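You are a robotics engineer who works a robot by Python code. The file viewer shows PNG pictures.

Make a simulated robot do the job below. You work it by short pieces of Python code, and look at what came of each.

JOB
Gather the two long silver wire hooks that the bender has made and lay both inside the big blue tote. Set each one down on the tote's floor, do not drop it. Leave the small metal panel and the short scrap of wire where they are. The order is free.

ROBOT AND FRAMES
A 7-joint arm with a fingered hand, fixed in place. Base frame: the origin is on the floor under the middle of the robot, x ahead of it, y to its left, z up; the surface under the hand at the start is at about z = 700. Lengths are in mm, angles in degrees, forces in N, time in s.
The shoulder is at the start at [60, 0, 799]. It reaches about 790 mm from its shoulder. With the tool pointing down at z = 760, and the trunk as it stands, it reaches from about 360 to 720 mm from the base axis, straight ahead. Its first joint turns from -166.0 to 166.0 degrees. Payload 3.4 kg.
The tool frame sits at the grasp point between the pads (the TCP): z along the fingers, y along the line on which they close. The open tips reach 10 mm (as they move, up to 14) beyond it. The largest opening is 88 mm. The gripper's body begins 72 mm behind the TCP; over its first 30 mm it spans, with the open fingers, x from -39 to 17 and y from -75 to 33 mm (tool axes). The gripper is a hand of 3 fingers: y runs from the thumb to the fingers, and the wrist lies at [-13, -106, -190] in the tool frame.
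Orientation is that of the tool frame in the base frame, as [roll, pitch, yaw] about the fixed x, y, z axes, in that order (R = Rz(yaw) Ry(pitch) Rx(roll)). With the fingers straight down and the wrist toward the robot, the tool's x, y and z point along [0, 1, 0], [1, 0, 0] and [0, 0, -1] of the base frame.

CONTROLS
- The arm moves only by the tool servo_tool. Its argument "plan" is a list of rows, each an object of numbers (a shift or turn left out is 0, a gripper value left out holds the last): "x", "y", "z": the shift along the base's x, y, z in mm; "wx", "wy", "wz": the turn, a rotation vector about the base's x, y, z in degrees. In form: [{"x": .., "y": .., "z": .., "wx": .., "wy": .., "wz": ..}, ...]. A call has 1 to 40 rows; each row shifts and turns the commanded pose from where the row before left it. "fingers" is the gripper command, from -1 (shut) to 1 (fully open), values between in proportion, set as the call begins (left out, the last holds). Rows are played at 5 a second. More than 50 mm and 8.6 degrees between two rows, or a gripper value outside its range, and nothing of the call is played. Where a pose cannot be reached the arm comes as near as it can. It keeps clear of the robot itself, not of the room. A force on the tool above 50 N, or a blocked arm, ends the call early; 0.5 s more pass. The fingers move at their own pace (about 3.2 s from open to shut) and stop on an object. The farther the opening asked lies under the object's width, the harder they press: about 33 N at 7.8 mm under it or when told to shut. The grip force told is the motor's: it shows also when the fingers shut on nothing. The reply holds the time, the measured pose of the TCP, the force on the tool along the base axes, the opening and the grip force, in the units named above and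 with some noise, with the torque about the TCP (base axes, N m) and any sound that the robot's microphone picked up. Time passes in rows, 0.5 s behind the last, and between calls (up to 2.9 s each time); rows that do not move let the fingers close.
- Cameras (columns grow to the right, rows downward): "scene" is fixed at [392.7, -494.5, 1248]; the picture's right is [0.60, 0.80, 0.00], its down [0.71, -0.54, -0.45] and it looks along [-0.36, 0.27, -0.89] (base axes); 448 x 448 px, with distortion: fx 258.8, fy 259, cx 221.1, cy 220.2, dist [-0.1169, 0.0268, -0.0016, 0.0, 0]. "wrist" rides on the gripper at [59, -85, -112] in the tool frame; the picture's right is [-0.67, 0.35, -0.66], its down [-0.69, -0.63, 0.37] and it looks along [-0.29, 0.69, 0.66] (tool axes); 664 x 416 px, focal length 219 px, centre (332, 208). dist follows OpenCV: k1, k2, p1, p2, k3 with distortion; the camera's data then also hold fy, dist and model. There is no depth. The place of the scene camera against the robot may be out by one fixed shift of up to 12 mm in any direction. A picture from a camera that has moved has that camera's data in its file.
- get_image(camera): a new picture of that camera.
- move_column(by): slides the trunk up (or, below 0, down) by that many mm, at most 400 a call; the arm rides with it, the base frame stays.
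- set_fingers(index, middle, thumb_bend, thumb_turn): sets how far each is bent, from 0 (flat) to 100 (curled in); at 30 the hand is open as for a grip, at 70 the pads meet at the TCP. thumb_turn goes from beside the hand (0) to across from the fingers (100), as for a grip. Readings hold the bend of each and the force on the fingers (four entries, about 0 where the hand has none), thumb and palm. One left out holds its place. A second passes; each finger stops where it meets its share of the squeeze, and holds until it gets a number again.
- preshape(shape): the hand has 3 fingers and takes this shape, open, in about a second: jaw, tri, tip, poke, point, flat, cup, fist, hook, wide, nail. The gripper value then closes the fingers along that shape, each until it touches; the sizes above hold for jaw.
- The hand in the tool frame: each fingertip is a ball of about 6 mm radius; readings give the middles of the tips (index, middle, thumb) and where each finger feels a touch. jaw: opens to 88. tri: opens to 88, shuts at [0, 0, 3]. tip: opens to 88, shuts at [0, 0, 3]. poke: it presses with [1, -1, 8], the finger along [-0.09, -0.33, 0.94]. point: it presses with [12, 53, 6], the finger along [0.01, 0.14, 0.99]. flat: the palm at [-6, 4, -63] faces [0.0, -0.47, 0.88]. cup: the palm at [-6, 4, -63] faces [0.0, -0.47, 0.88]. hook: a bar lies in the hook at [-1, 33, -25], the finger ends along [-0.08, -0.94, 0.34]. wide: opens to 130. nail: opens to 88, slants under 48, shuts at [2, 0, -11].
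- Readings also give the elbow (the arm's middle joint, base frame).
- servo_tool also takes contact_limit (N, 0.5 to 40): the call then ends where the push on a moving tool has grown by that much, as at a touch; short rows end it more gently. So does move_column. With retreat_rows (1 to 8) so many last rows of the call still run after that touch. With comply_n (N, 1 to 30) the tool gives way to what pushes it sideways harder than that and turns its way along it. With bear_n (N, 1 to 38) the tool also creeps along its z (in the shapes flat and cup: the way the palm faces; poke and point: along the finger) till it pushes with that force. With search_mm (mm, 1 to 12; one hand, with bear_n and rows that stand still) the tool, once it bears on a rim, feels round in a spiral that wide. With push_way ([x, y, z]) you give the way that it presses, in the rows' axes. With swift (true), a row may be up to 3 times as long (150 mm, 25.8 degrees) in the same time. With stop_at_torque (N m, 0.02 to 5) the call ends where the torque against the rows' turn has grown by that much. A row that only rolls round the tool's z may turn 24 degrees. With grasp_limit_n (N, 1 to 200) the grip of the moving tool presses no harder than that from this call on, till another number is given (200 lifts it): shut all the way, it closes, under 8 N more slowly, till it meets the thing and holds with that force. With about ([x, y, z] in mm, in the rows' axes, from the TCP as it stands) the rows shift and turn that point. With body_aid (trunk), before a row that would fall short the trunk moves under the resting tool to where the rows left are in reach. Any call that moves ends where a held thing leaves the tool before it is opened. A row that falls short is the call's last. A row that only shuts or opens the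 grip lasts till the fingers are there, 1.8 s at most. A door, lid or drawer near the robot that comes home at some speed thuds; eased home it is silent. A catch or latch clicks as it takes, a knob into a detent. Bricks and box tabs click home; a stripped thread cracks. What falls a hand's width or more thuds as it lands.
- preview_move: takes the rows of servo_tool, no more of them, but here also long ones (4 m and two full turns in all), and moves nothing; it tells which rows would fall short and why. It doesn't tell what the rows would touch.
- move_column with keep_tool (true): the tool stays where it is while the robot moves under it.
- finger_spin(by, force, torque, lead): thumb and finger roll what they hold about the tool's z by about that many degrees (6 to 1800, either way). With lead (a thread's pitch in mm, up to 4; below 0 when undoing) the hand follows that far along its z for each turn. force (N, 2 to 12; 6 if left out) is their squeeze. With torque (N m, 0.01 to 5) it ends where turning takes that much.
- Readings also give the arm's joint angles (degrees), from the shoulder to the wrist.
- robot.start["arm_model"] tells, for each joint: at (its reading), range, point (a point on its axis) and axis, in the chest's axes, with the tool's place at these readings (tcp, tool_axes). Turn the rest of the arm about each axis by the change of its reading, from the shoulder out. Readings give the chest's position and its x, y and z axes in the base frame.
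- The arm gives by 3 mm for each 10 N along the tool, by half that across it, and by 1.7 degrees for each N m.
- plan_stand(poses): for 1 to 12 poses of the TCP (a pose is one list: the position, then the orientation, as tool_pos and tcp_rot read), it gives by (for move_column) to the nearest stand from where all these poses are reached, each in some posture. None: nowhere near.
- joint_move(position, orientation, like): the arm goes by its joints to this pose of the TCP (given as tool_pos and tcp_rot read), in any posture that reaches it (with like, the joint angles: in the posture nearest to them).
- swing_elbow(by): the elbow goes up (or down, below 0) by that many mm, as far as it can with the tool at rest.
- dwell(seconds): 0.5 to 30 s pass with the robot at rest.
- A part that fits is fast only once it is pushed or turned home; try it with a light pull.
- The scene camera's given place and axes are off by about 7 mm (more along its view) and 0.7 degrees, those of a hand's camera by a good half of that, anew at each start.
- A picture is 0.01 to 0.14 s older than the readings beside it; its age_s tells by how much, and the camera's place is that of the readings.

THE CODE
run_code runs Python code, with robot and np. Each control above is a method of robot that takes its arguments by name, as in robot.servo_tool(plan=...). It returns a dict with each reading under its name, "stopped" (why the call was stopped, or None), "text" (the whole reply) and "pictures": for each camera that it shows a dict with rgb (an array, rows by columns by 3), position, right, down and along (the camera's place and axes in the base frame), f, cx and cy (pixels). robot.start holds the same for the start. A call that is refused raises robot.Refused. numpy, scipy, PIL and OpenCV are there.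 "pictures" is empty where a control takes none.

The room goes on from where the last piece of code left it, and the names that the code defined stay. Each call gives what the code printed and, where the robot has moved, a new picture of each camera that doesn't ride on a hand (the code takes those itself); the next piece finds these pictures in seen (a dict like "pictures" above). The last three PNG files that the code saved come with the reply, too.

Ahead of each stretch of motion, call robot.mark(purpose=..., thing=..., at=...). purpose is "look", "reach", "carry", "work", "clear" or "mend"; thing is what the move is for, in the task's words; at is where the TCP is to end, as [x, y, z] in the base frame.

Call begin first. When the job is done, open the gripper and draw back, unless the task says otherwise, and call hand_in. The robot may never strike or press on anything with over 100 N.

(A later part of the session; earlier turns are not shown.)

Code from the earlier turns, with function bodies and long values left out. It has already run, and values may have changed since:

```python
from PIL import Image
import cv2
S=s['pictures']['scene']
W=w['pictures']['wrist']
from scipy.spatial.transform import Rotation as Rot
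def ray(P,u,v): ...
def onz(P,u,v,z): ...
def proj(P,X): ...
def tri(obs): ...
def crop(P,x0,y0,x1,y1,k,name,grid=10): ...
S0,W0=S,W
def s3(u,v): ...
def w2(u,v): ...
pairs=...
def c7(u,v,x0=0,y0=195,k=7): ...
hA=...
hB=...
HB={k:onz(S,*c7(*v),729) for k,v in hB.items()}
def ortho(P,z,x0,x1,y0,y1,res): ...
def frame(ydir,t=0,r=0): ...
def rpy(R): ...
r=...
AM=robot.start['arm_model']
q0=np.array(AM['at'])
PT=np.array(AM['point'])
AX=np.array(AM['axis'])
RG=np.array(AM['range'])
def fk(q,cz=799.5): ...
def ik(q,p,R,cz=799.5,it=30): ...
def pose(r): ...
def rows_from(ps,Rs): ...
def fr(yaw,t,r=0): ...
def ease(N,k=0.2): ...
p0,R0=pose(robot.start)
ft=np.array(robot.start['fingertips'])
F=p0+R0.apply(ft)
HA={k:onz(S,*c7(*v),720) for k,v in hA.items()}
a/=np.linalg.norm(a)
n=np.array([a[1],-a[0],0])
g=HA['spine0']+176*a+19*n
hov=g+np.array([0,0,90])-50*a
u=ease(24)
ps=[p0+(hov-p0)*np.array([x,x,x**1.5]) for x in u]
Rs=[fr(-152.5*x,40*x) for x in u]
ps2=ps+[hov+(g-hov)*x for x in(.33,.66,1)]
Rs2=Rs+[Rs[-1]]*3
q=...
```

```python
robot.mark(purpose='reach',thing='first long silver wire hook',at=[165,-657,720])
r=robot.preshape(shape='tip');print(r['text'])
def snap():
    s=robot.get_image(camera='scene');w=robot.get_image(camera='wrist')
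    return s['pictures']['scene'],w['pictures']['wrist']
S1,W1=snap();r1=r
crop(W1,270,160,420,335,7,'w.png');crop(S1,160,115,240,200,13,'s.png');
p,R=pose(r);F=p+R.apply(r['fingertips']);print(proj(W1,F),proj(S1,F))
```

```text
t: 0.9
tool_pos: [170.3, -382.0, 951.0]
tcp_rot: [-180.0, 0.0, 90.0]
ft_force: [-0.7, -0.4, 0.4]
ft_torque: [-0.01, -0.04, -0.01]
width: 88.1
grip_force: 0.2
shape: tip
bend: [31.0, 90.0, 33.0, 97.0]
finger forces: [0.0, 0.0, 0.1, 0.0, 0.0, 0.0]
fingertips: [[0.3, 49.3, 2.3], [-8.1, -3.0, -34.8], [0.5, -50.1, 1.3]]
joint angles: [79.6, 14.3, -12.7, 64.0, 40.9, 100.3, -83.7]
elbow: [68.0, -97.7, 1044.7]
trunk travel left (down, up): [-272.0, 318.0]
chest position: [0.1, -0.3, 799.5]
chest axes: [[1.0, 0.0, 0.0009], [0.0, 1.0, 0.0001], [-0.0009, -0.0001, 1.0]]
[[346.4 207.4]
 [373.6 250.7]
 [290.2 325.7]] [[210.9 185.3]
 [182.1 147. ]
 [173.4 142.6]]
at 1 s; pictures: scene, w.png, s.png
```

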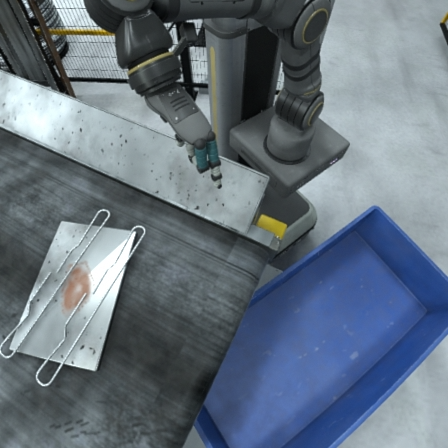

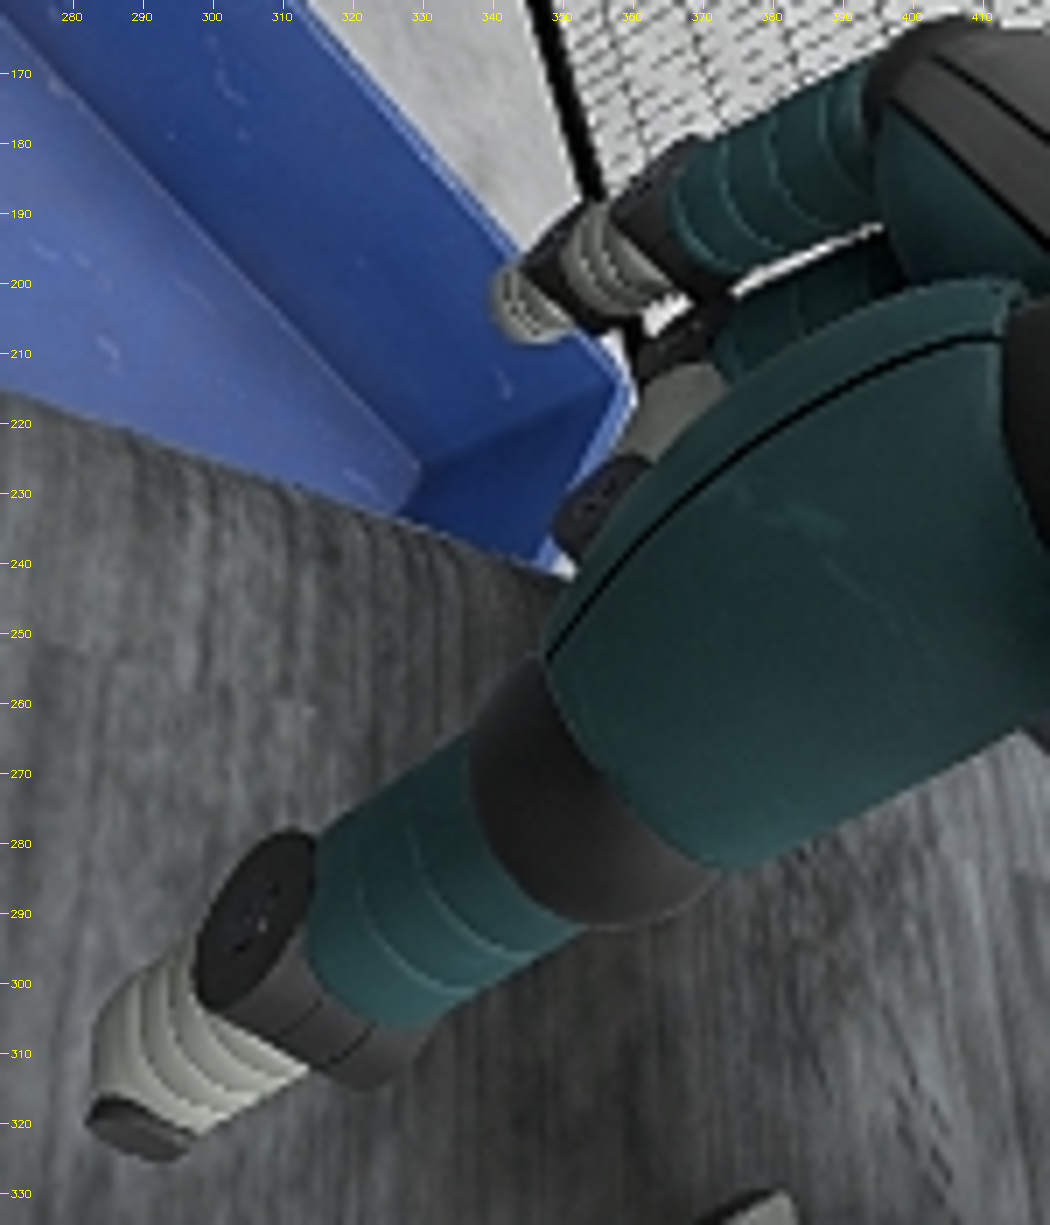

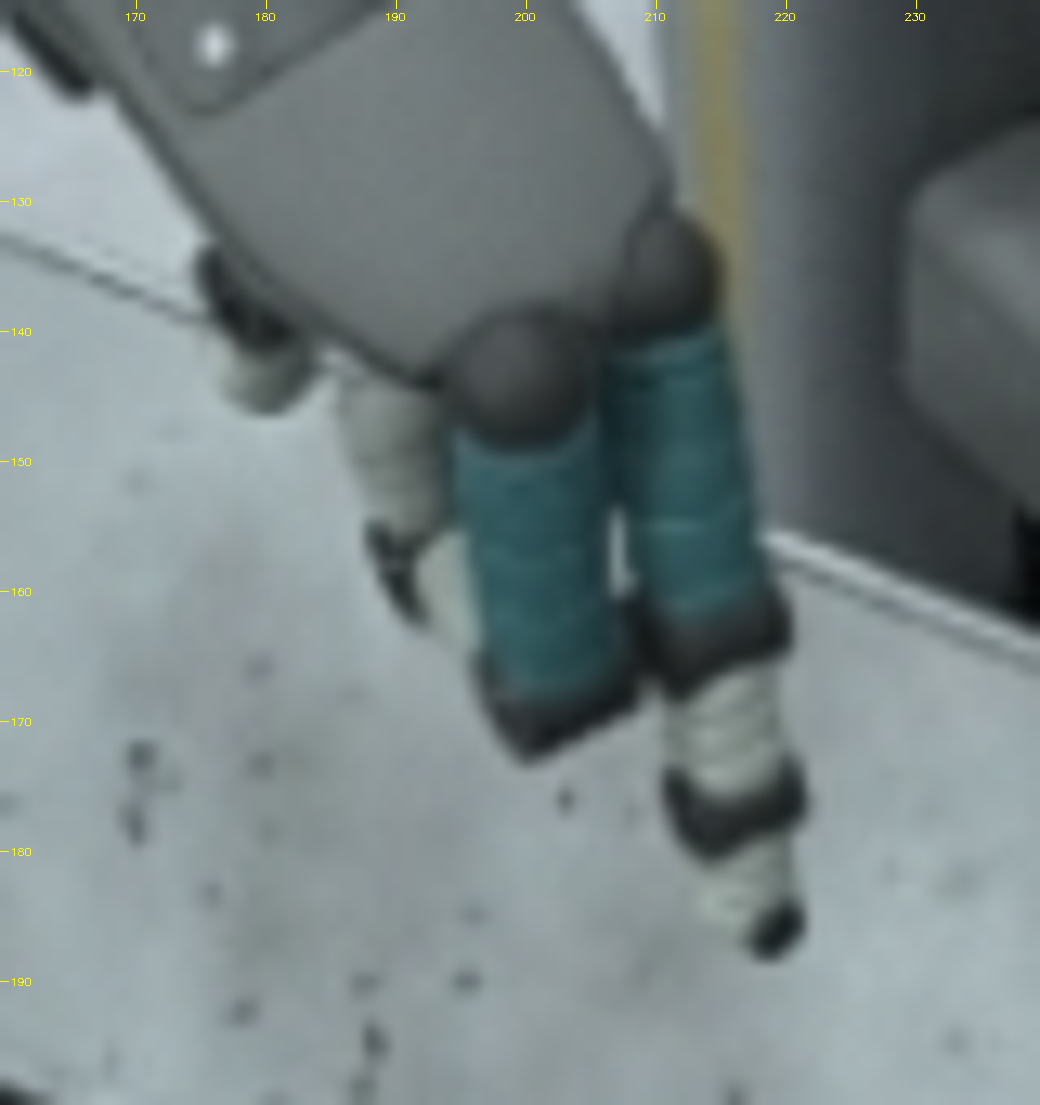

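```python
def avgsnap(cam,N=6):
    Ps=[robot.get_image(camera=cam)['pictures'][cam] for _ in range(N)]
    P=dict(Ps[0]);P['rgb']=np.mean([x['rgb'] for x in Ps],0).round().astype('u1')
    for k in('position','right','down','along'):P[k]=np.mean([x[k] for x in Ps],0)
    P['sd']=np.std([x['position'] for x in Ps],0)
    return P
W1=avgsnap('wrist');S1=avgsnap('scene');print(W1['position'],W1['sd'],W0['position'])
print(robot.get_image(camera='wrist').keys())
p,R=pose(r1);print(R.inv().apply(W1['position']-p),R0.inv().apply(W0['position']-p0))
from scipy.optimize import least_squares
def corr(P,d):
    # d: shift (camera axes, mm), turn (camera axes, deg)
    M=np.stack([P['right'],P['down'],P['along']],1);Q=dict(P)
    Q['position']=P['position']+M@d[:3];M2=M@Rot.from_rotvec(d[3:6],degrees=True).as_matrix()
    Q['right'],Q['down'],Q['along']=M2.T;return Q
def cw(u,v):return c7(u,v,230,315,7)
prs={'c1':(c7(950,256),cw(186,652)),'c2':(c7(680,1232),cw(1063,104)),'tip0':(c7(652,694),cw(824,530)),'tip1':(c7(600,690),cw(836,598)),'spot':(c7(576,1066),cw(1038,291)),'spot2':(c7(594,861),cw(938,435)),
'k1a':(c7(450,1012),cw(1072,463)),'k1b':(c7(460,905),cw(1027,546)),'k0a':(c7(808,475),cw(567,562))}
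for k in ('tote rim near-left','tote floor fl','shelf corner','spot','shelf c2'):prs['_'+k]=(s3(*pairs[k][0]),w2(*pairs[k][1]))
F=p+R.apply(r1['fingertips'])
def res(x):
    A=corr(S1,x[:6]);B=corr(W1,x[6:12]);o=[x[:3]/5,x[3:6]/.5,x[6:9]/3,x[9:12]/.3]
    for i,(k,(ua,ub)) in enumerate(prs.items()):
        X=x[12+3*i:15+3*i];o+=[(proj(A,X)[0]-ua)/.7,(proj(B,X)[0]-ub)/.7]
    o+=[(proj(A,F)-[[216.7,184],[189,147],[179.7,142]]).ravel()/1.,(proj(B,F[[0,2]])-[[346,202.5],[294.5,310]]).ravel()/1.5]
    return np.concatenate(o)
x0=np.r_[np.zeros(12),np.concatenate([tri([(S1,*a_),(W1,*b_)])[0] for a_,b_ in prs.values()])]
sol=least_squares(res,x0);print(sol.x[:12],sol.cost);print(sol.fun[-10:])
for i,k in enumerate(prs):print(k,sol.x[12+3*i:15+3*i])
dS,dW=sol.x[:6],sol.x[6:12]
crop(S1,0,195,160,400,7,'s.png');
```

```text
[  86.8 -321.3 1062.2] [0. 0. 0.] [  86.3 -321.4 1062.5]
dict_keys(['stopped', 'text', 'taken', 'pictures'])
[  60.7  -83.5 -111.2] [  57.7  -82.5 -111.6]
[-6.6  1.1 -0.8 -0.  -0.3 -0.1 -0.8  4.4 -6.6 -0.1  0.  -0. ] 8.305463723538157
[ 0.4  0.5 -0.4 -0.7 -0.5 -0.1  0.5 -0.3 -0.5  0.6]
c1 [  79.2 -514.4  718.9]
c2 [ 285.7 -718.4  716.9]
tip0 [ 151.8 -657.3  723. ]
tip1 [ 141.8 -669.7  720.7]
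spot [ 232.5 -722.2  718.6]
spot2 [ 185.  -693.3  719.3]
k1a [ 199.3 -746.3  720.7]
k1b [ 174.9 -730.7  722.9]
k0a [ 119.9 -586.7  723.6]
_tote rim near-left [364.9 126.7 562.2]
_tote floor fl [726.4  94.2 408.9]
_shelf corner [ 188.1 -226.9  805.2]
_spot [ 657.7 -197.2  396.5]
_shelf c2 [ 238.7 -322.2  726.8]
at 1 s; pictures: s.png
```

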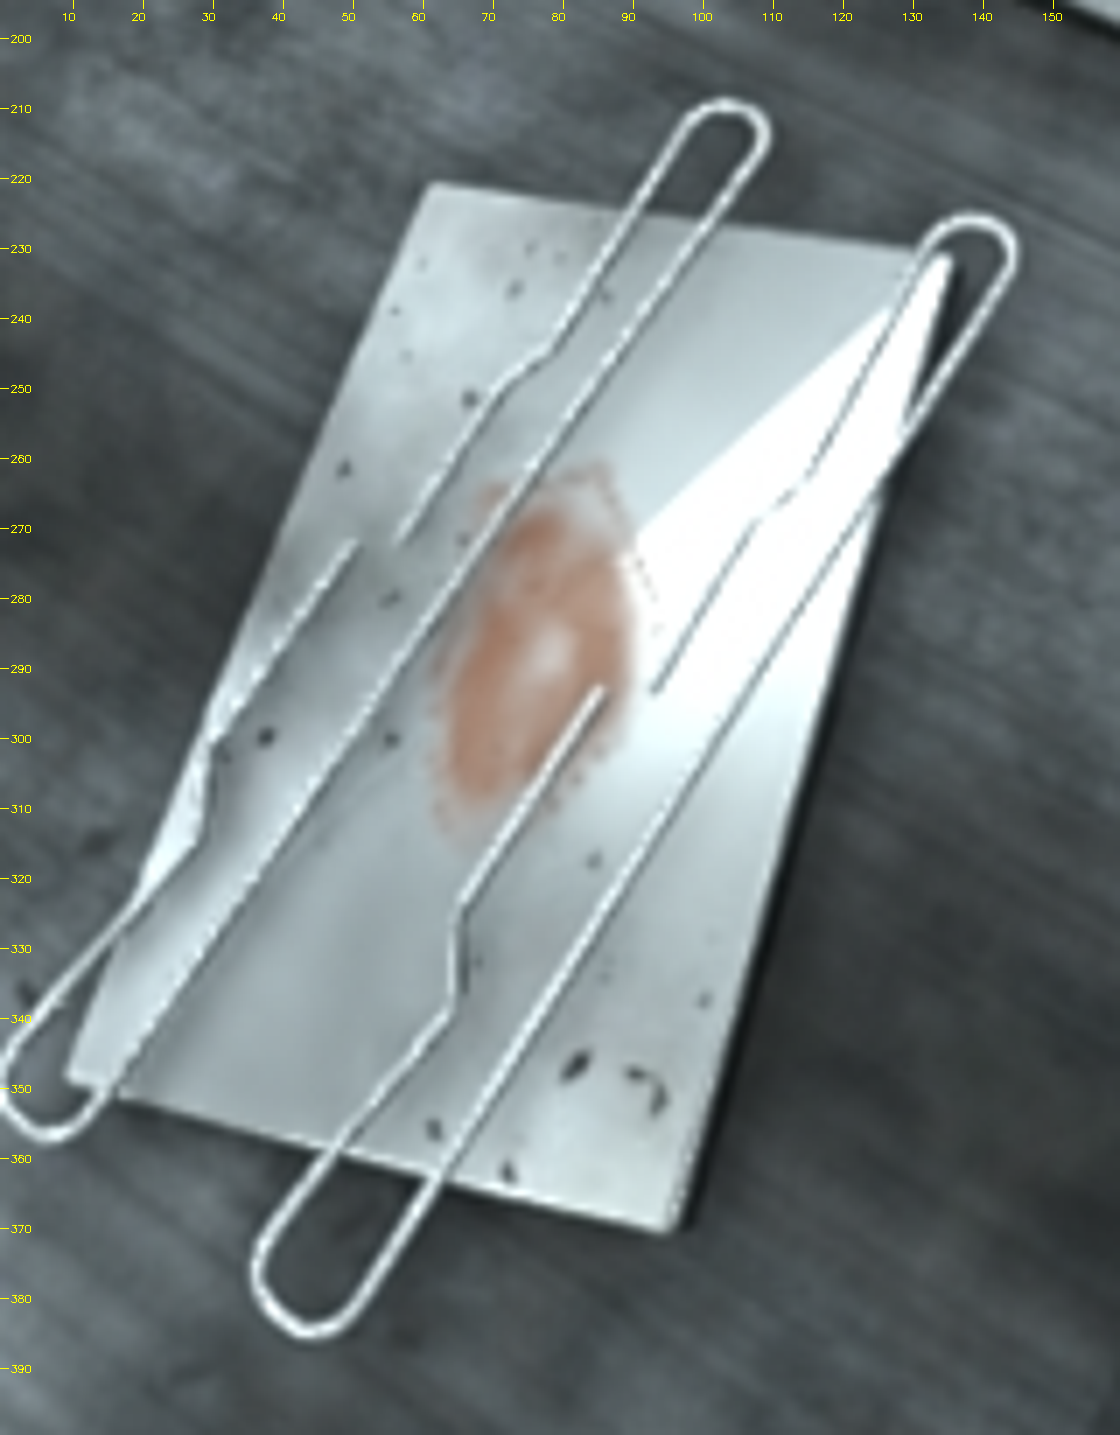

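```python
CAMT=np.array([59.1,-84.,-111.6])
def camM(P): return np.stack([P['right'],P['down'],P['along']],1)
RTC=(R0.inv()*Rot.from_matrix(camM(W1)))
def campose(P):
    R=Rot.from_matrix(camM(P))*RTC.inv();return P['position']-R.apply(CAMT),R
def hookframe(h,z):
    H={k:onz(corr(S1,dS),*c7(*v),z) for k,v in h.items()}
    a=H['spine1']-H['spine0'];a/=np.linalg.norm(a);return H,a,np.array([a[1],-a[0],0])
HA,a,n=hookframe(hA,721)
gA=HA['tip0']-11*a-12*n;print(gA)
pc,Rc=campose(W1);print(pc)
hov=gA+np.array([0,0,65])-22*a
u=ease(24,.17)
ps=[pc+(hov-pc)*np.array([x,x,x**1.4]) for x in u];Rs=[fr(-152.5*x,32*x) for x in u]
plan=rows_from(ps,Rs)
pv=robot.preview_move(plan=plan);print(pv['text'])
q=q0
for p_,R_ in zip(ps+[gA],Rs+[Rs[-1]]):
    q,e=ik(q,p_,R_)
print(q,e,fk(q)[2][[3,5]])
if 'every row is in reach' in pv['text']:
    robot.mark(purpose='reach',thing='first long silver wire hook',at=[float(v) for v in gA])
    r=robot.servo_tool(plan=plan,fingers=0.05);print(r['text']);r2=r
    W2=avgsnap('wrist');S2=avgsnap('scene');print(campose(W2)[0],hov)
    Image.fromarray(W2['rgb']).resize((1328,832),Image.LANCZOS).save('w.png')
```

```text
[ 157.3 -641.9  721. ]
[ 170.8 -380.4  950.6]
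every row is in reach
fingertips at the last pose, as now bent (base frame): [[104.0, -646.0, 785.0], [138.0, -598.0, 812.0], [192.0, -599.0, 786.0]]
[ 46.2  57.5 -53.3  65.   14.5  35.4  86.8] 0.0015312016470688371 [[ 200.5 -185.4  922.4]
 [ 199.9 -494.3  875.3]]
t: 6.2
tool_pos: [145.8, -623.4, 786.0]
tcp_rot: [179.9, -31.8, -62.5]
ft_force: [0.5, 0.2, 0.6]
ft_torque: [-0.02, 0.0, -0.02]
width: 44.2
grip_force: 0.0
shape: tip
bend: [49.0, 93.0, 50.0, 100.0]
finger forces: [0.0, 0.0, 0.1, 0.0, 0.1, 0.0]
fingertips: [[-0.1, 28.1, 4.0], [-8.2, -3.5, -38.3], [-0.1, -30.5, 2.5]]
joint angles: [43.0, 49.0, -57.1, 67.8, 13.7, 40.5, 82.2]
elbow: [195.0, -161.5, 955.9]
joints allow a turn about the tool's z of: [30.0, -150.0]
trunk travel left (down, up): [-272.0, 318.0]
chest position: [0.4, -0.5, 799.5]
chest axes: [[1.0, 0.0, 0.0005], [0.0, 1.0, 0.0004], [-0.0005, -0.0004, 1.0]]
[ 147.3 -622.3  785.5] [ 147.1 -622.4  786. ]
at 6 s; pictures: scene, w.png
```

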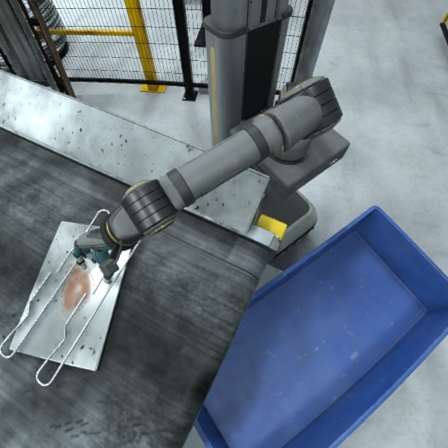

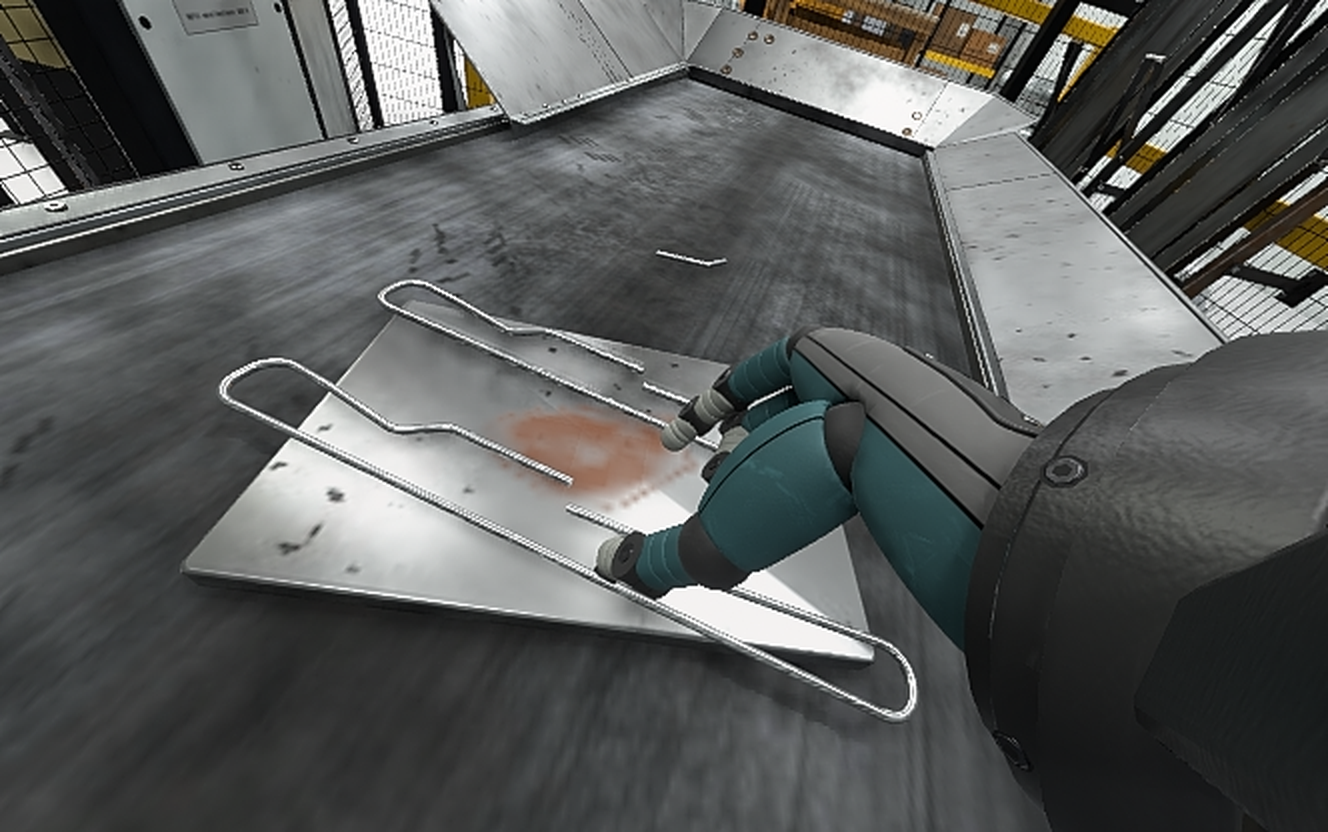

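```python
crop(W2,80,130,280,310,7,'a.png');crop(W2,250,160,470,370,6,'b.png');crop(S2,40,190,170,320,9,'c.png');
```

```text
at 6 s; pictures: a.png, b.png, c.png
```

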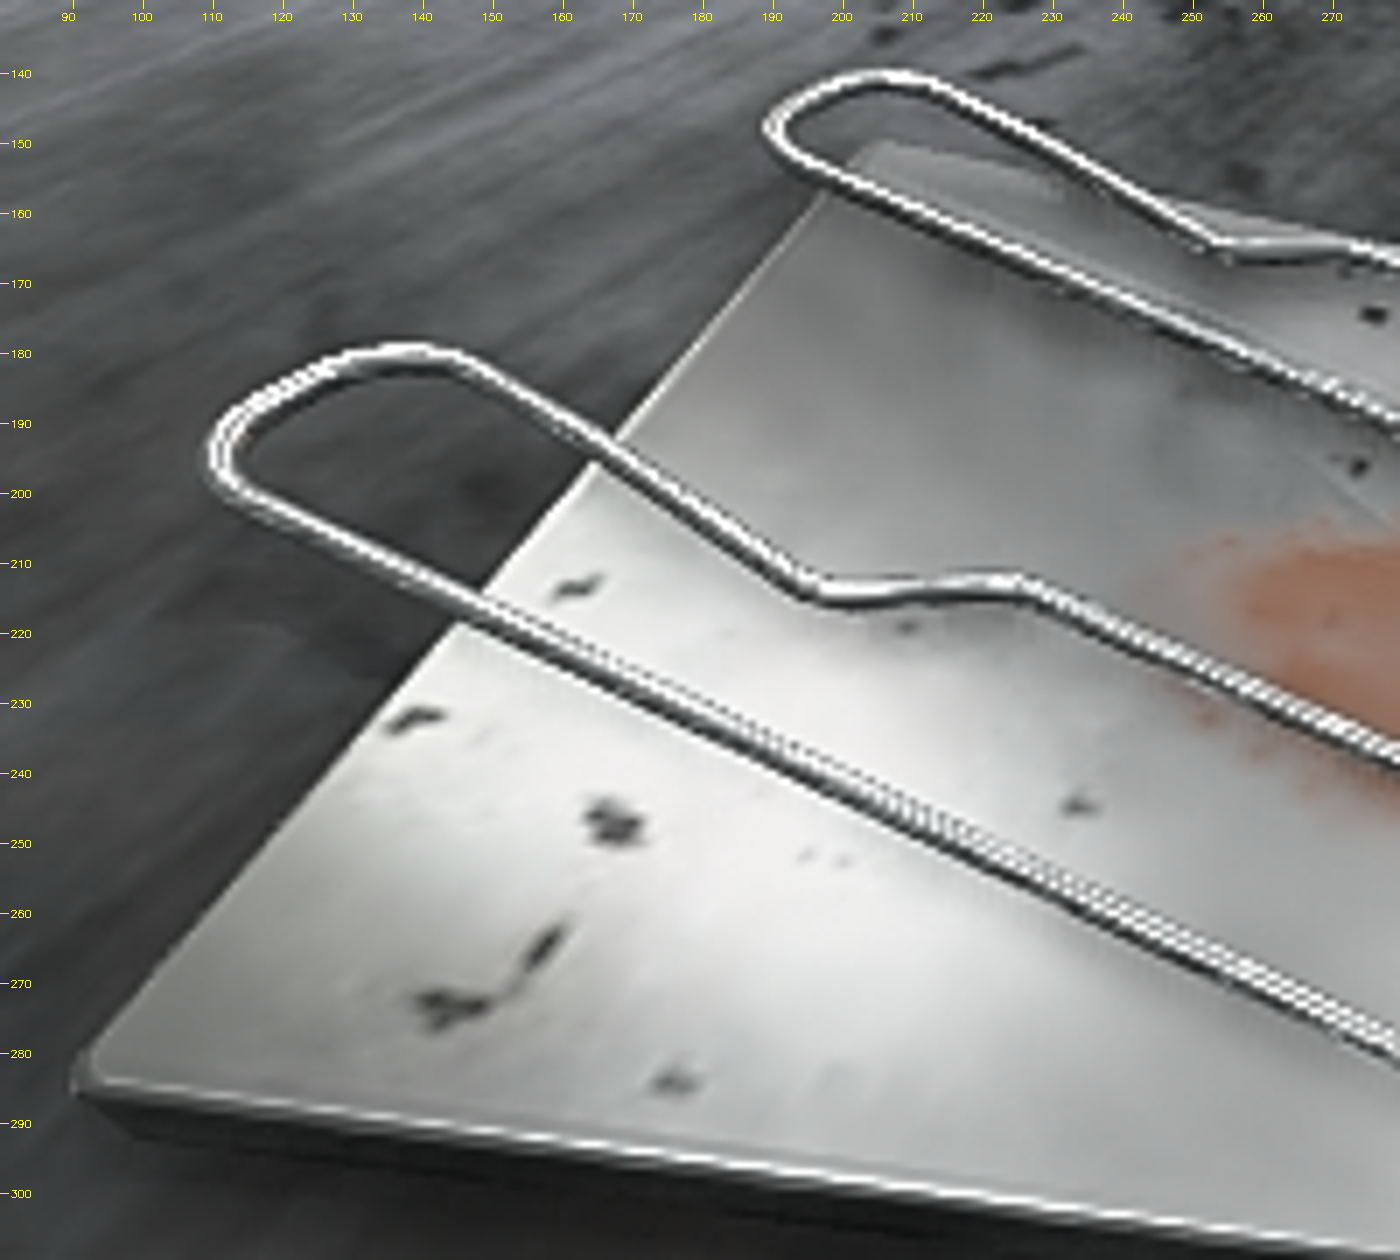

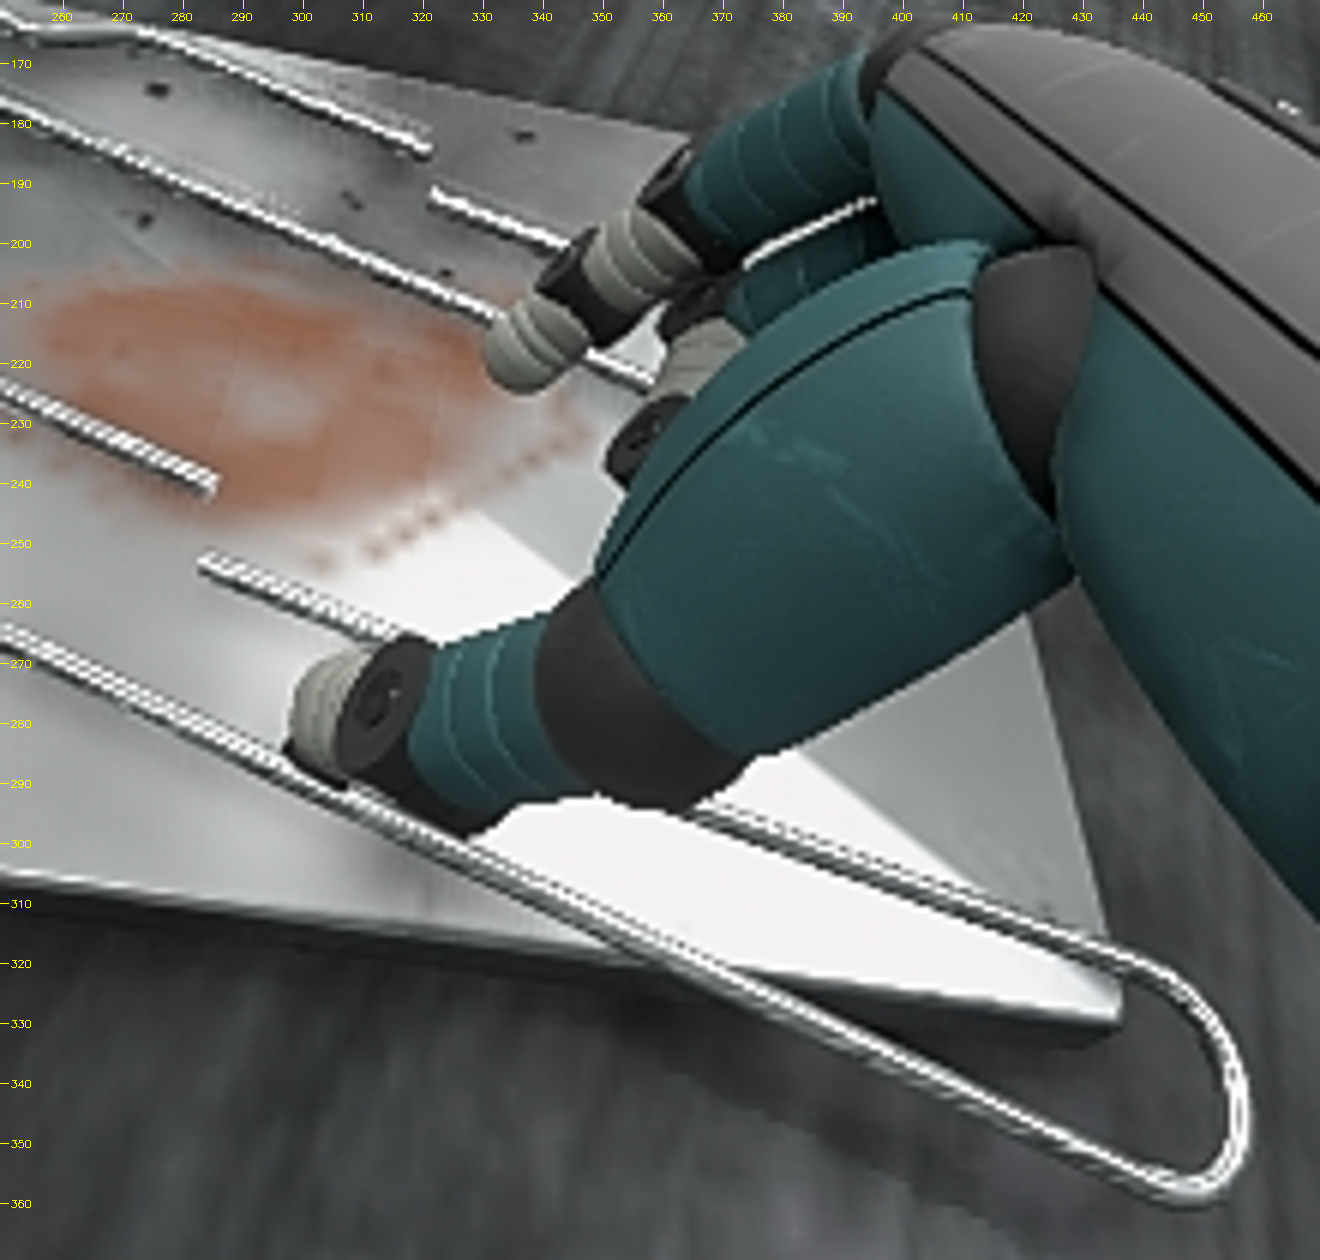

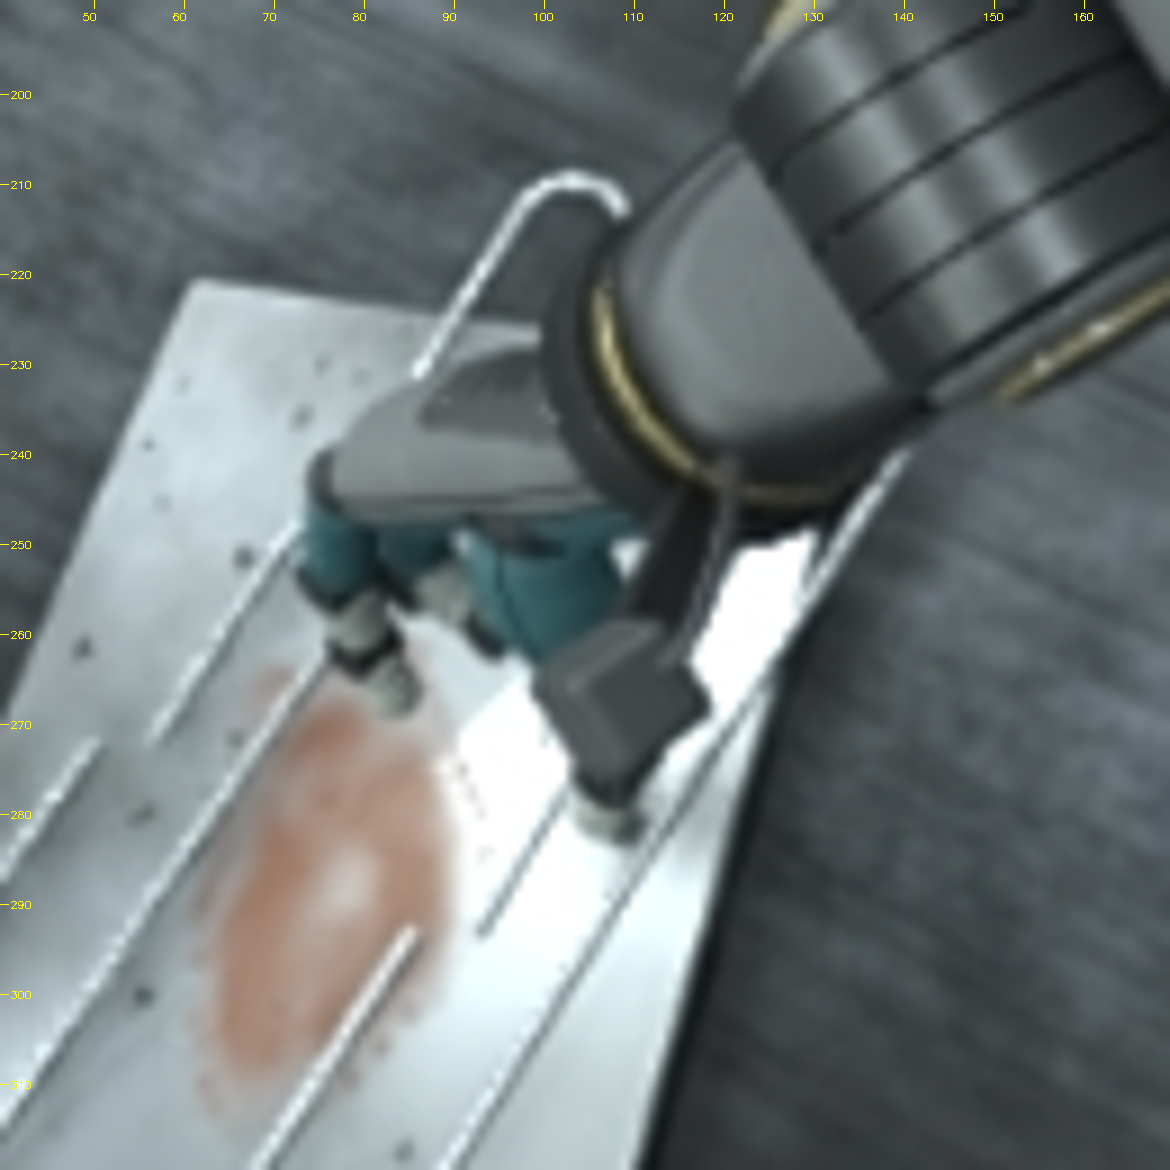

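```python
ca=lambda u,v:c7(u,v,80,130,7);cb=lambda u,v:c7(u,v,250,160,6);cc=lambda u,v:c7(u,v,40,190,9)
V={'S':S1,'W1':W1,'W2':W2}
OB={k:{'S':v[0],'W1':v[1]} for k,v in prs.items()}
for k,v in {'c1':cb(1122,1020),'c2':ca(72,1078),'tip0':cb(200,562),'tip1':cb(217,487),'spot':ca(614,825),'spot2':ca(1078,806),'k1a':ca(815,592),'k1b':ca(1020,586)}.items():OB[k]['W2']=v
OB['Btip0']={'S':c7(398,542),'W2':cb(430,196)};OB['Btip1']={'S':c7(354,542),'W2':cb(431,152)}
OB['Bk1a']={'S':c7(195,842),'W2':ca(1222,249)}
OB['sp3']={'S':c7(391,740),'W2':ca(1359,466)};OB['sp4']={'S':c7(266,737),'W2':ca(1374,314)};OB['sp5']={'S':c7(344,469),'W2':cb(524,136)}
OB['sp6']={'S':c7(434,1130),'W2':ca(577,588),'W1':cw(1122,389)};OB['sp7']={'S':c7(508,1172),'W2':ca(412,719),'W1':cw(1108,289)};OB['sp8']={'S':c7(705,1000),'W2':ca(675,1081)}
OB['c3']={'S':c7(67,1078),'W2':ca(868,142)}
p1,R1=campose(W1);p2,R2=campose(W2)
F1=p1+R1.apply(r1['fingertips']);F2=p2+R2.apply(r2['fingertips'])
KN=[('S',F1[0],(216.7,184),1),('S',F1[1],(189,147),1),('S',F1[2],(179.7,142),1),('W1',F1[0],(346,202.5),1.5),('W1',F1[2],(294.5,310),3),
('S',F2[0],cc(393,690),.7),('S',F2[2],cc(612,813),.7),('W2',F2[0],cb(521,355),1),('W2',F2[2],cb(340,728),2.5)]
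def BA():
    def res(x):
        C={k:corr(P,x[:6] if k[0]=='S' else x[6:12]) for k,P in V.items()}
        o=[x[:3]/5,x[3:6]/.5,x[6:9]/3,x[9:12]/.3]
        for i,ob in enumerate(OB.values()):
            for k,uv in ob.items():o.append((proj(C[k],x[12+3*i:15+3*i])[0]-uv)/.6)
        for k,X,uv,sg in KN:o.append((proj(C[k],X)[0]-uv)/sg)
        return np.concatenate(o)
    x0=np.r_[np.zeros(12),np.concatenate([tri([(V[k],*uv) for k,uv in ob.items()])[0] for ob in OB.values()])]
    sol=least_squares(res,x0,loss='soft_l1');print(np.round(sol.x[:12],2).tolist(),sol.cost);print(sol.fun[-2*len(KN):])
    X={k:sol.x[12+3*i:15+3*i] for i,k in enumerate(OB)}
    for k in X:print(k,X[k])
    return sol.x[:6],sol.x[6:12],X
dS,dW,X=BA()
Wc=corr(W2,dW);zh=np.mean([X[k][2] for k in('tip0','tip1','k1a','k1b')]);print(zh)
sp0=onz(Wc,*cb(1150,1176),zh);sp1=onz(Wc,*ca(260,504),zh);a=(sp1-sp0)/np.linalg.norm(sp1-sp0);n=np.array([a[1],-a[0],0]);print(sp0,sp1,np.degrees(np.arctan2(n[1],n[0])))
for k,uv in {'tip0':cb(200,562),'leg0':cb(380,632),'tip1':cb(217,487),'k1b':ca(1020,586),'end0':cb(1240,1120),'end1':ca(260,398),'spmid':cb(200,728)}.items():
    v=onz(Wc,*uv,zh);print(k,v,(v-sp0)@a,(v-sp0)@n)
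print('mm/px',(X['tip0']-Wc['position'])@Wc['along']/219)
```

```text
[-3.23, 0.71, -9.55, -0.4, -0.51, -0.06, -1.34, 2.62, -9.28, -0.2, 0.14, -0.23] 12.395625287702131
[ 0.2 -0.3 -0.  -0.6  0.2 -0.1 -0.4 -0.1 -0.6 -0.4  0.5  0.7 -0.8 -0.3 -0.   0.4  0.3 -0.4]
c1 [  78.2 -518.7  712.1]
c2 [ 289.4 -728.6  712. ]
tip0 [ 152.7 -665.1  717.3]
tip1 [ 142.  -676.7  716.3]
spot [ 235.2 -731.5  713.3]
spot2 [ 186.4 -701.8  714.2]
k1a [ 201.1 -756.2  715.7]
k1b [ 176.6 -740.7  717.9]
k0a [ 119.8 -592.5  718.1]
_tote rim near-left [370.7 138.3 549.2]
_tote floor fl [742.6 105.4 390.9]
_shelf corner [ 189.6 -223.4  800.5]
_spot [ 672.8 -193.7  378.8]
_shelf c2 [ 241.6 -321.2  720.3]
Btip0 [  62.4 -713.1  719.8]
Btip1 [  51.  -726.3  717.4]
Bk1a [ 107.5 -807.7  713.3]
sp3 [ 116.9 -740.8  715. ]
sp4 [  92.6 -775.1  715.4]
sp5 [  24.6 -721.4  715.3]
sp6 [ 227.2 -774.2  714.4]
sp7 [ 249.8 -760.6  714.6]
sp8 [ 240.5 -691.6  713.6]
c3 [ 151.7 -865.   714.9]
716.7811698841978
[  97.3 -506.6  716.8] [ 256.  -807.8  716.8] -152.21857526733868
tip0 [ 152.6 -665.3  716.8] 166.18237953138498 25.046814382191442
leg0 [ 135.5 -637.5  716.8] 133.64804038552086 27.20124936561432
tip1 [ 142.  -676.3  716.8] 170.9719051680654 39.59679205405302
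k1b [ 176.4 -741.8  716.8] 244.94191191205974 39.621107643310104
end0 [  79.  -500.5  716.8] -13.911283312758103 13.38493686146512
end1 [ 251.6 -830.9  716.8] 358.84600179086544 14.692599606306386
spmid [ 168.5 -640.8  716.8] 151.92303658775467 -0.39750209617799515
mm/px 1.0112195878801036
at 6 s; pictures: none, as the robot has not moved
```

```python
def go(p,R,N,W=None,k=.25,**kw):
    pc,Rc=campose(robot.get_image(camera='wrist')['pictures']['wrist'])
    u=ease(N,k);w=(R*Rc.inv()).as_rotvec()
    return robot.servo_tool(plan=rows_from([pc+(p-pc)*x for x in u],[Rot.from_rotvec(w*x)*Rc for x in u]),**kw)
RA=fr(-152.2,32)
mid=sp0+156*a+12.7*n;mid[2]=720.3
gA=mid-RA.apply([0,-.7,3.2]);print(gA)
q,e=ik(r2['joint angles'],gA,RA);print(q,e,fk(q)[2][[3,5]])
r=go(gA+[0,0,11],RA,6);print(r['text']);r3=r
W3=avgsnap('wrist');S3=avgsnap('scene');p3,R3=campose(W3);print(p3)
crop(W3,260,170,400,310,8,'b.png');crop(S3,40,210,170,340,9,'c.png');
print(proj(corr(W3,dW),np.array([X['tip0'],X['tip1']])))
```

```text
[ 157.4 -649.4  723. ]
[ 47.8  59.  -53.7  61.6  16.4  36.8  85.6] 0.0023748308680870377 [[ 197.4 -191.5  916.3]
 [ 199.2 -501.6  877.3]]
t: 8.2
tool_pos: [157.3, -649.7, 734.5]
tcp_rot: [-179.7, -32.1, -62.6]
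ft_force: [-0.9, 0.0, -0.1]
ft_torque: [0.02, 0.07, 0.04]
width: 44.2
grip_force: 0.1
shape: tip
bend: [49.0, 93.0, 50.0, 100.0]
finger forces: [0.1, 0.0, 0.1, 0.0, 0.0, 0.1]
fingertips: [[-0.1, 28.1, 4.0], [-8.2, -3.5, -38.3], [-0.1, -30.5, 2.5]]
joint angles: [48.0, 58.1, -54.0, 60.3, 16.2, 38.7, 85.5]
elbow: [193.9, -191.5, 919.6]
joints allow a turn about the tool's z of: [20.0, -80.0]
trunk travel left (down, up): [-272.0, 318.0]
chest position: [0.4, -0.6, 799.5]
chest axes: [[1.0, 0.0, 0.0005], [0.0, 1.0, 0.0005], [-0.0005, -0.0005, 1.0]]
[ 159.5 -648.5  735.1]
[[316.4 237. ]
 [317.4 222.9]]
at 8 s; pictures: scene, b.png, c.png
```

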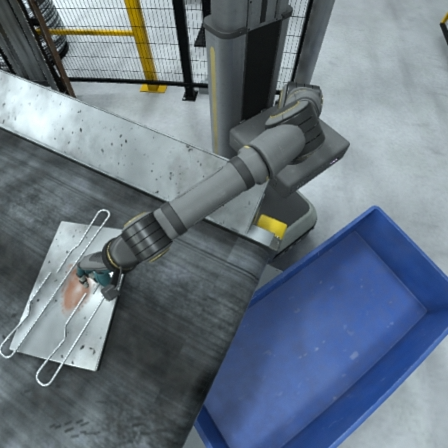

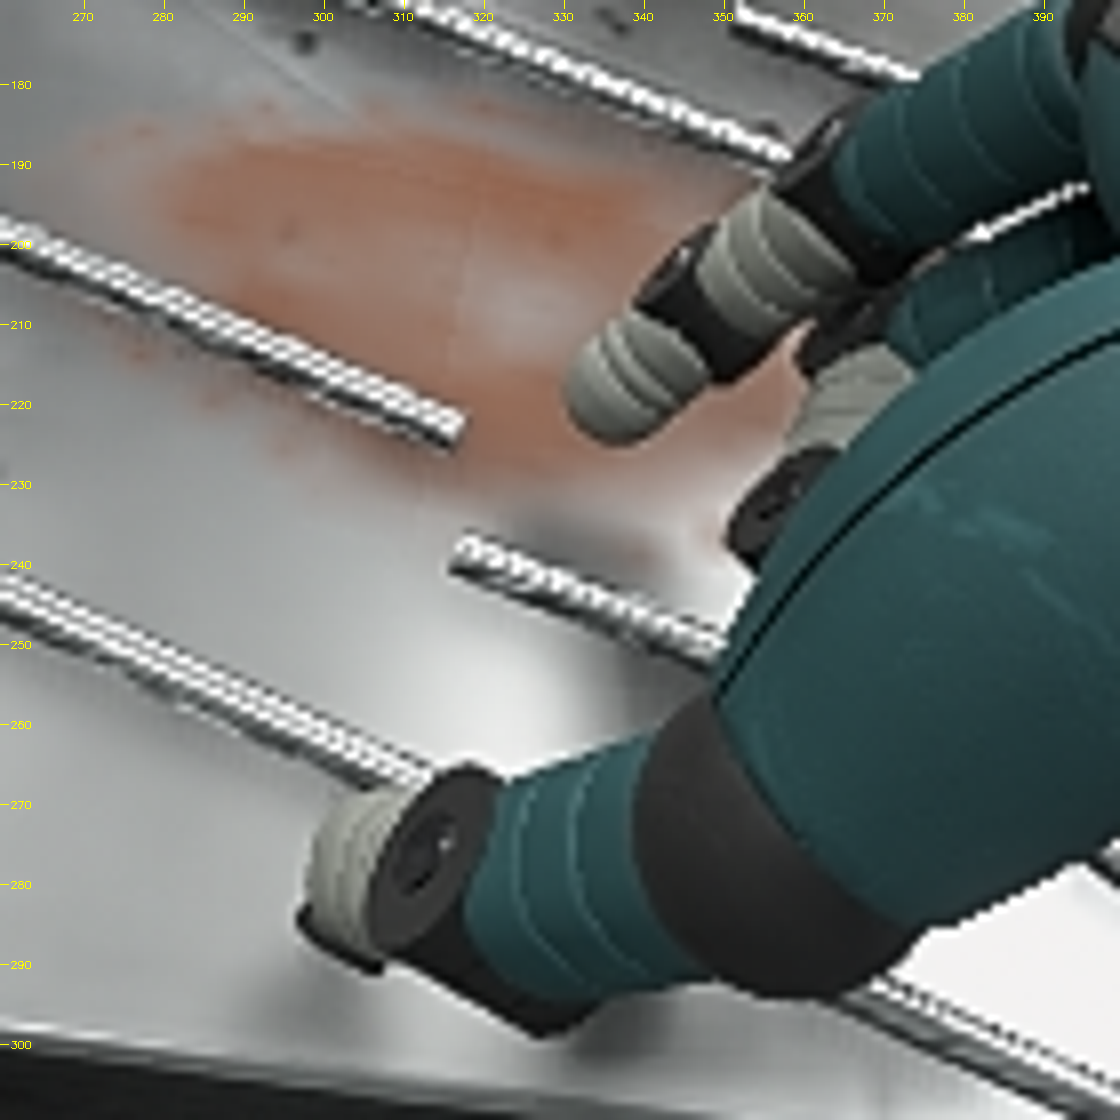

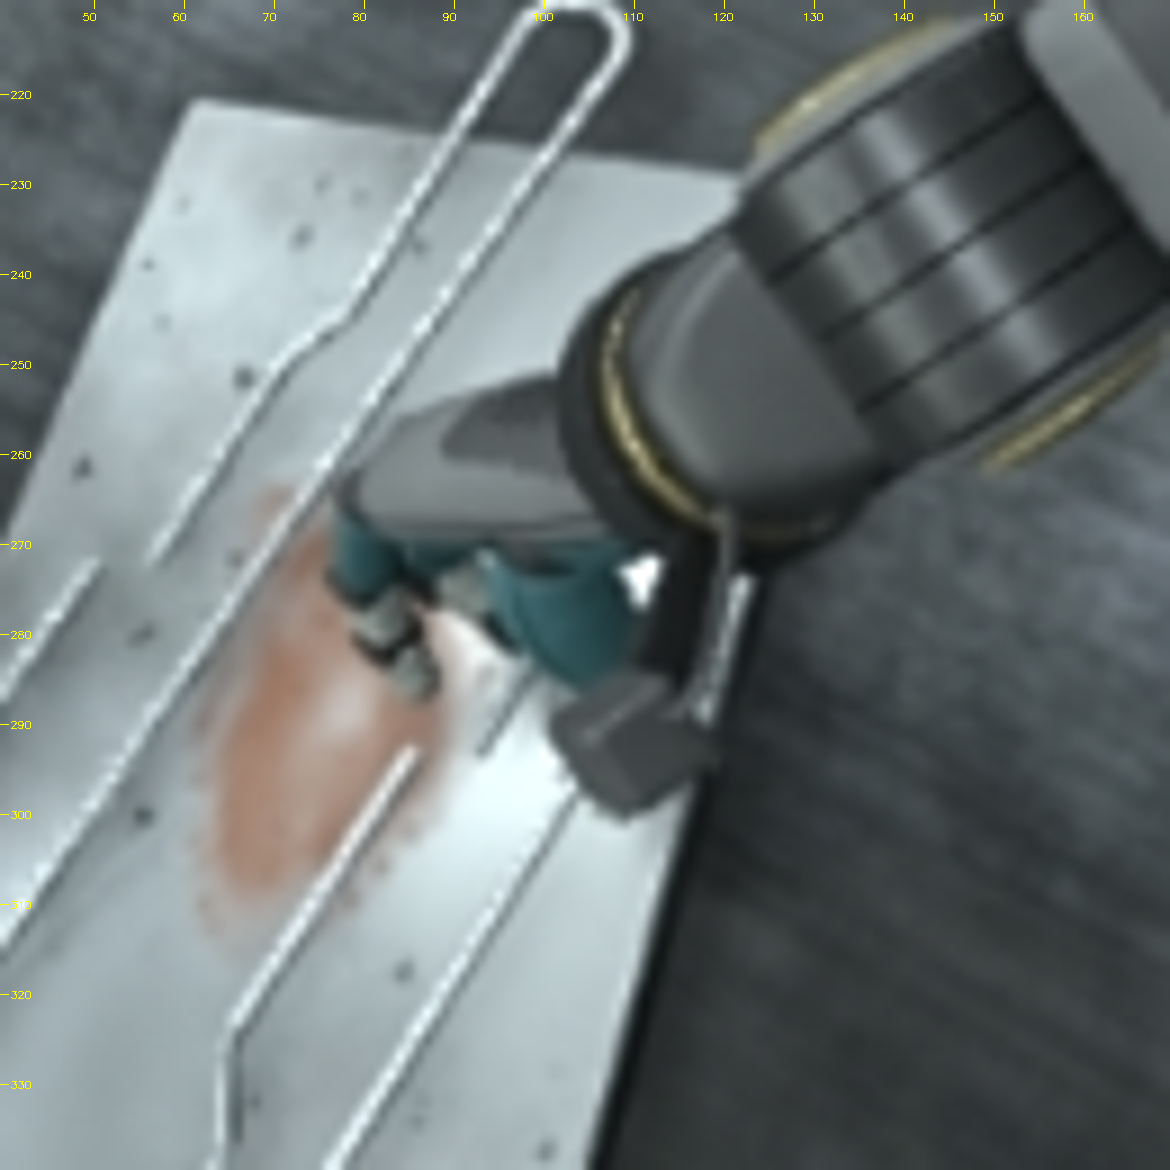

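```python
plan=[dict(x=-.8,y=-.4,z=-4),dict(x=-.8,y=-.4,z=-3),dict(z=-2)]+[dict(z=-1.)]*10
r=robot.servo_tool(plan=plan,contact_limit=2.5);print(r['text']);r4=r
W4=avgsnap('wrist');p4,R4=campose(W4);print(p4)
crop(W4,260,170,400,310,8,'b.png');
```

```text
t: 10.3
tool_pos: [157.0, -650.0, 723.9]
tcp_rot: [-179.8, -32.2, -62.5]
ft_force: [0.4, 0.1, 1.8]
ft_torque: [-0.02, 0.02, 0.03]
width: 45.9
grip_force: 0.0
shape: tip
bend: [48.0, 93.0, 49.0, 100.0]
finger forces: [1.0, 0.0, 0.0, 0.0, 0.5, 0.1]
fingertips: [[0.4, 28.5, 4.1], [-8.2, -3.5, -38.3], [-0.1, -30.5, 2.5]]
touch: [[-5.7, 31.3, 8.7], -, [-5.1, -31.5, 10.4]]
joint angles: [48.1, 58.9, -53.7, 61.2, 16.4, 37.3, 85.7]
elbow: [196.0, -191.6, 919.2]
joints allow a turn about the tool's z of: [20.0, -80.0]
trunk travel left (down, up): [-272.0, 318.0]
chest position: [0.4, -0.5, 799.5]
chest axes: [[1.0, 0.0, 0.0005], [0.0, 1.0, 0.0004], [-0.0005, -0.0004, 1.0]]
stopped in row 8: the force on the tool changed by as much as was asked; the commanded pose now lies on the row's line, as far along as the tool got
[ 157.3 -649.9  724.2]
at 10 s; pictures: scene, b.png
```

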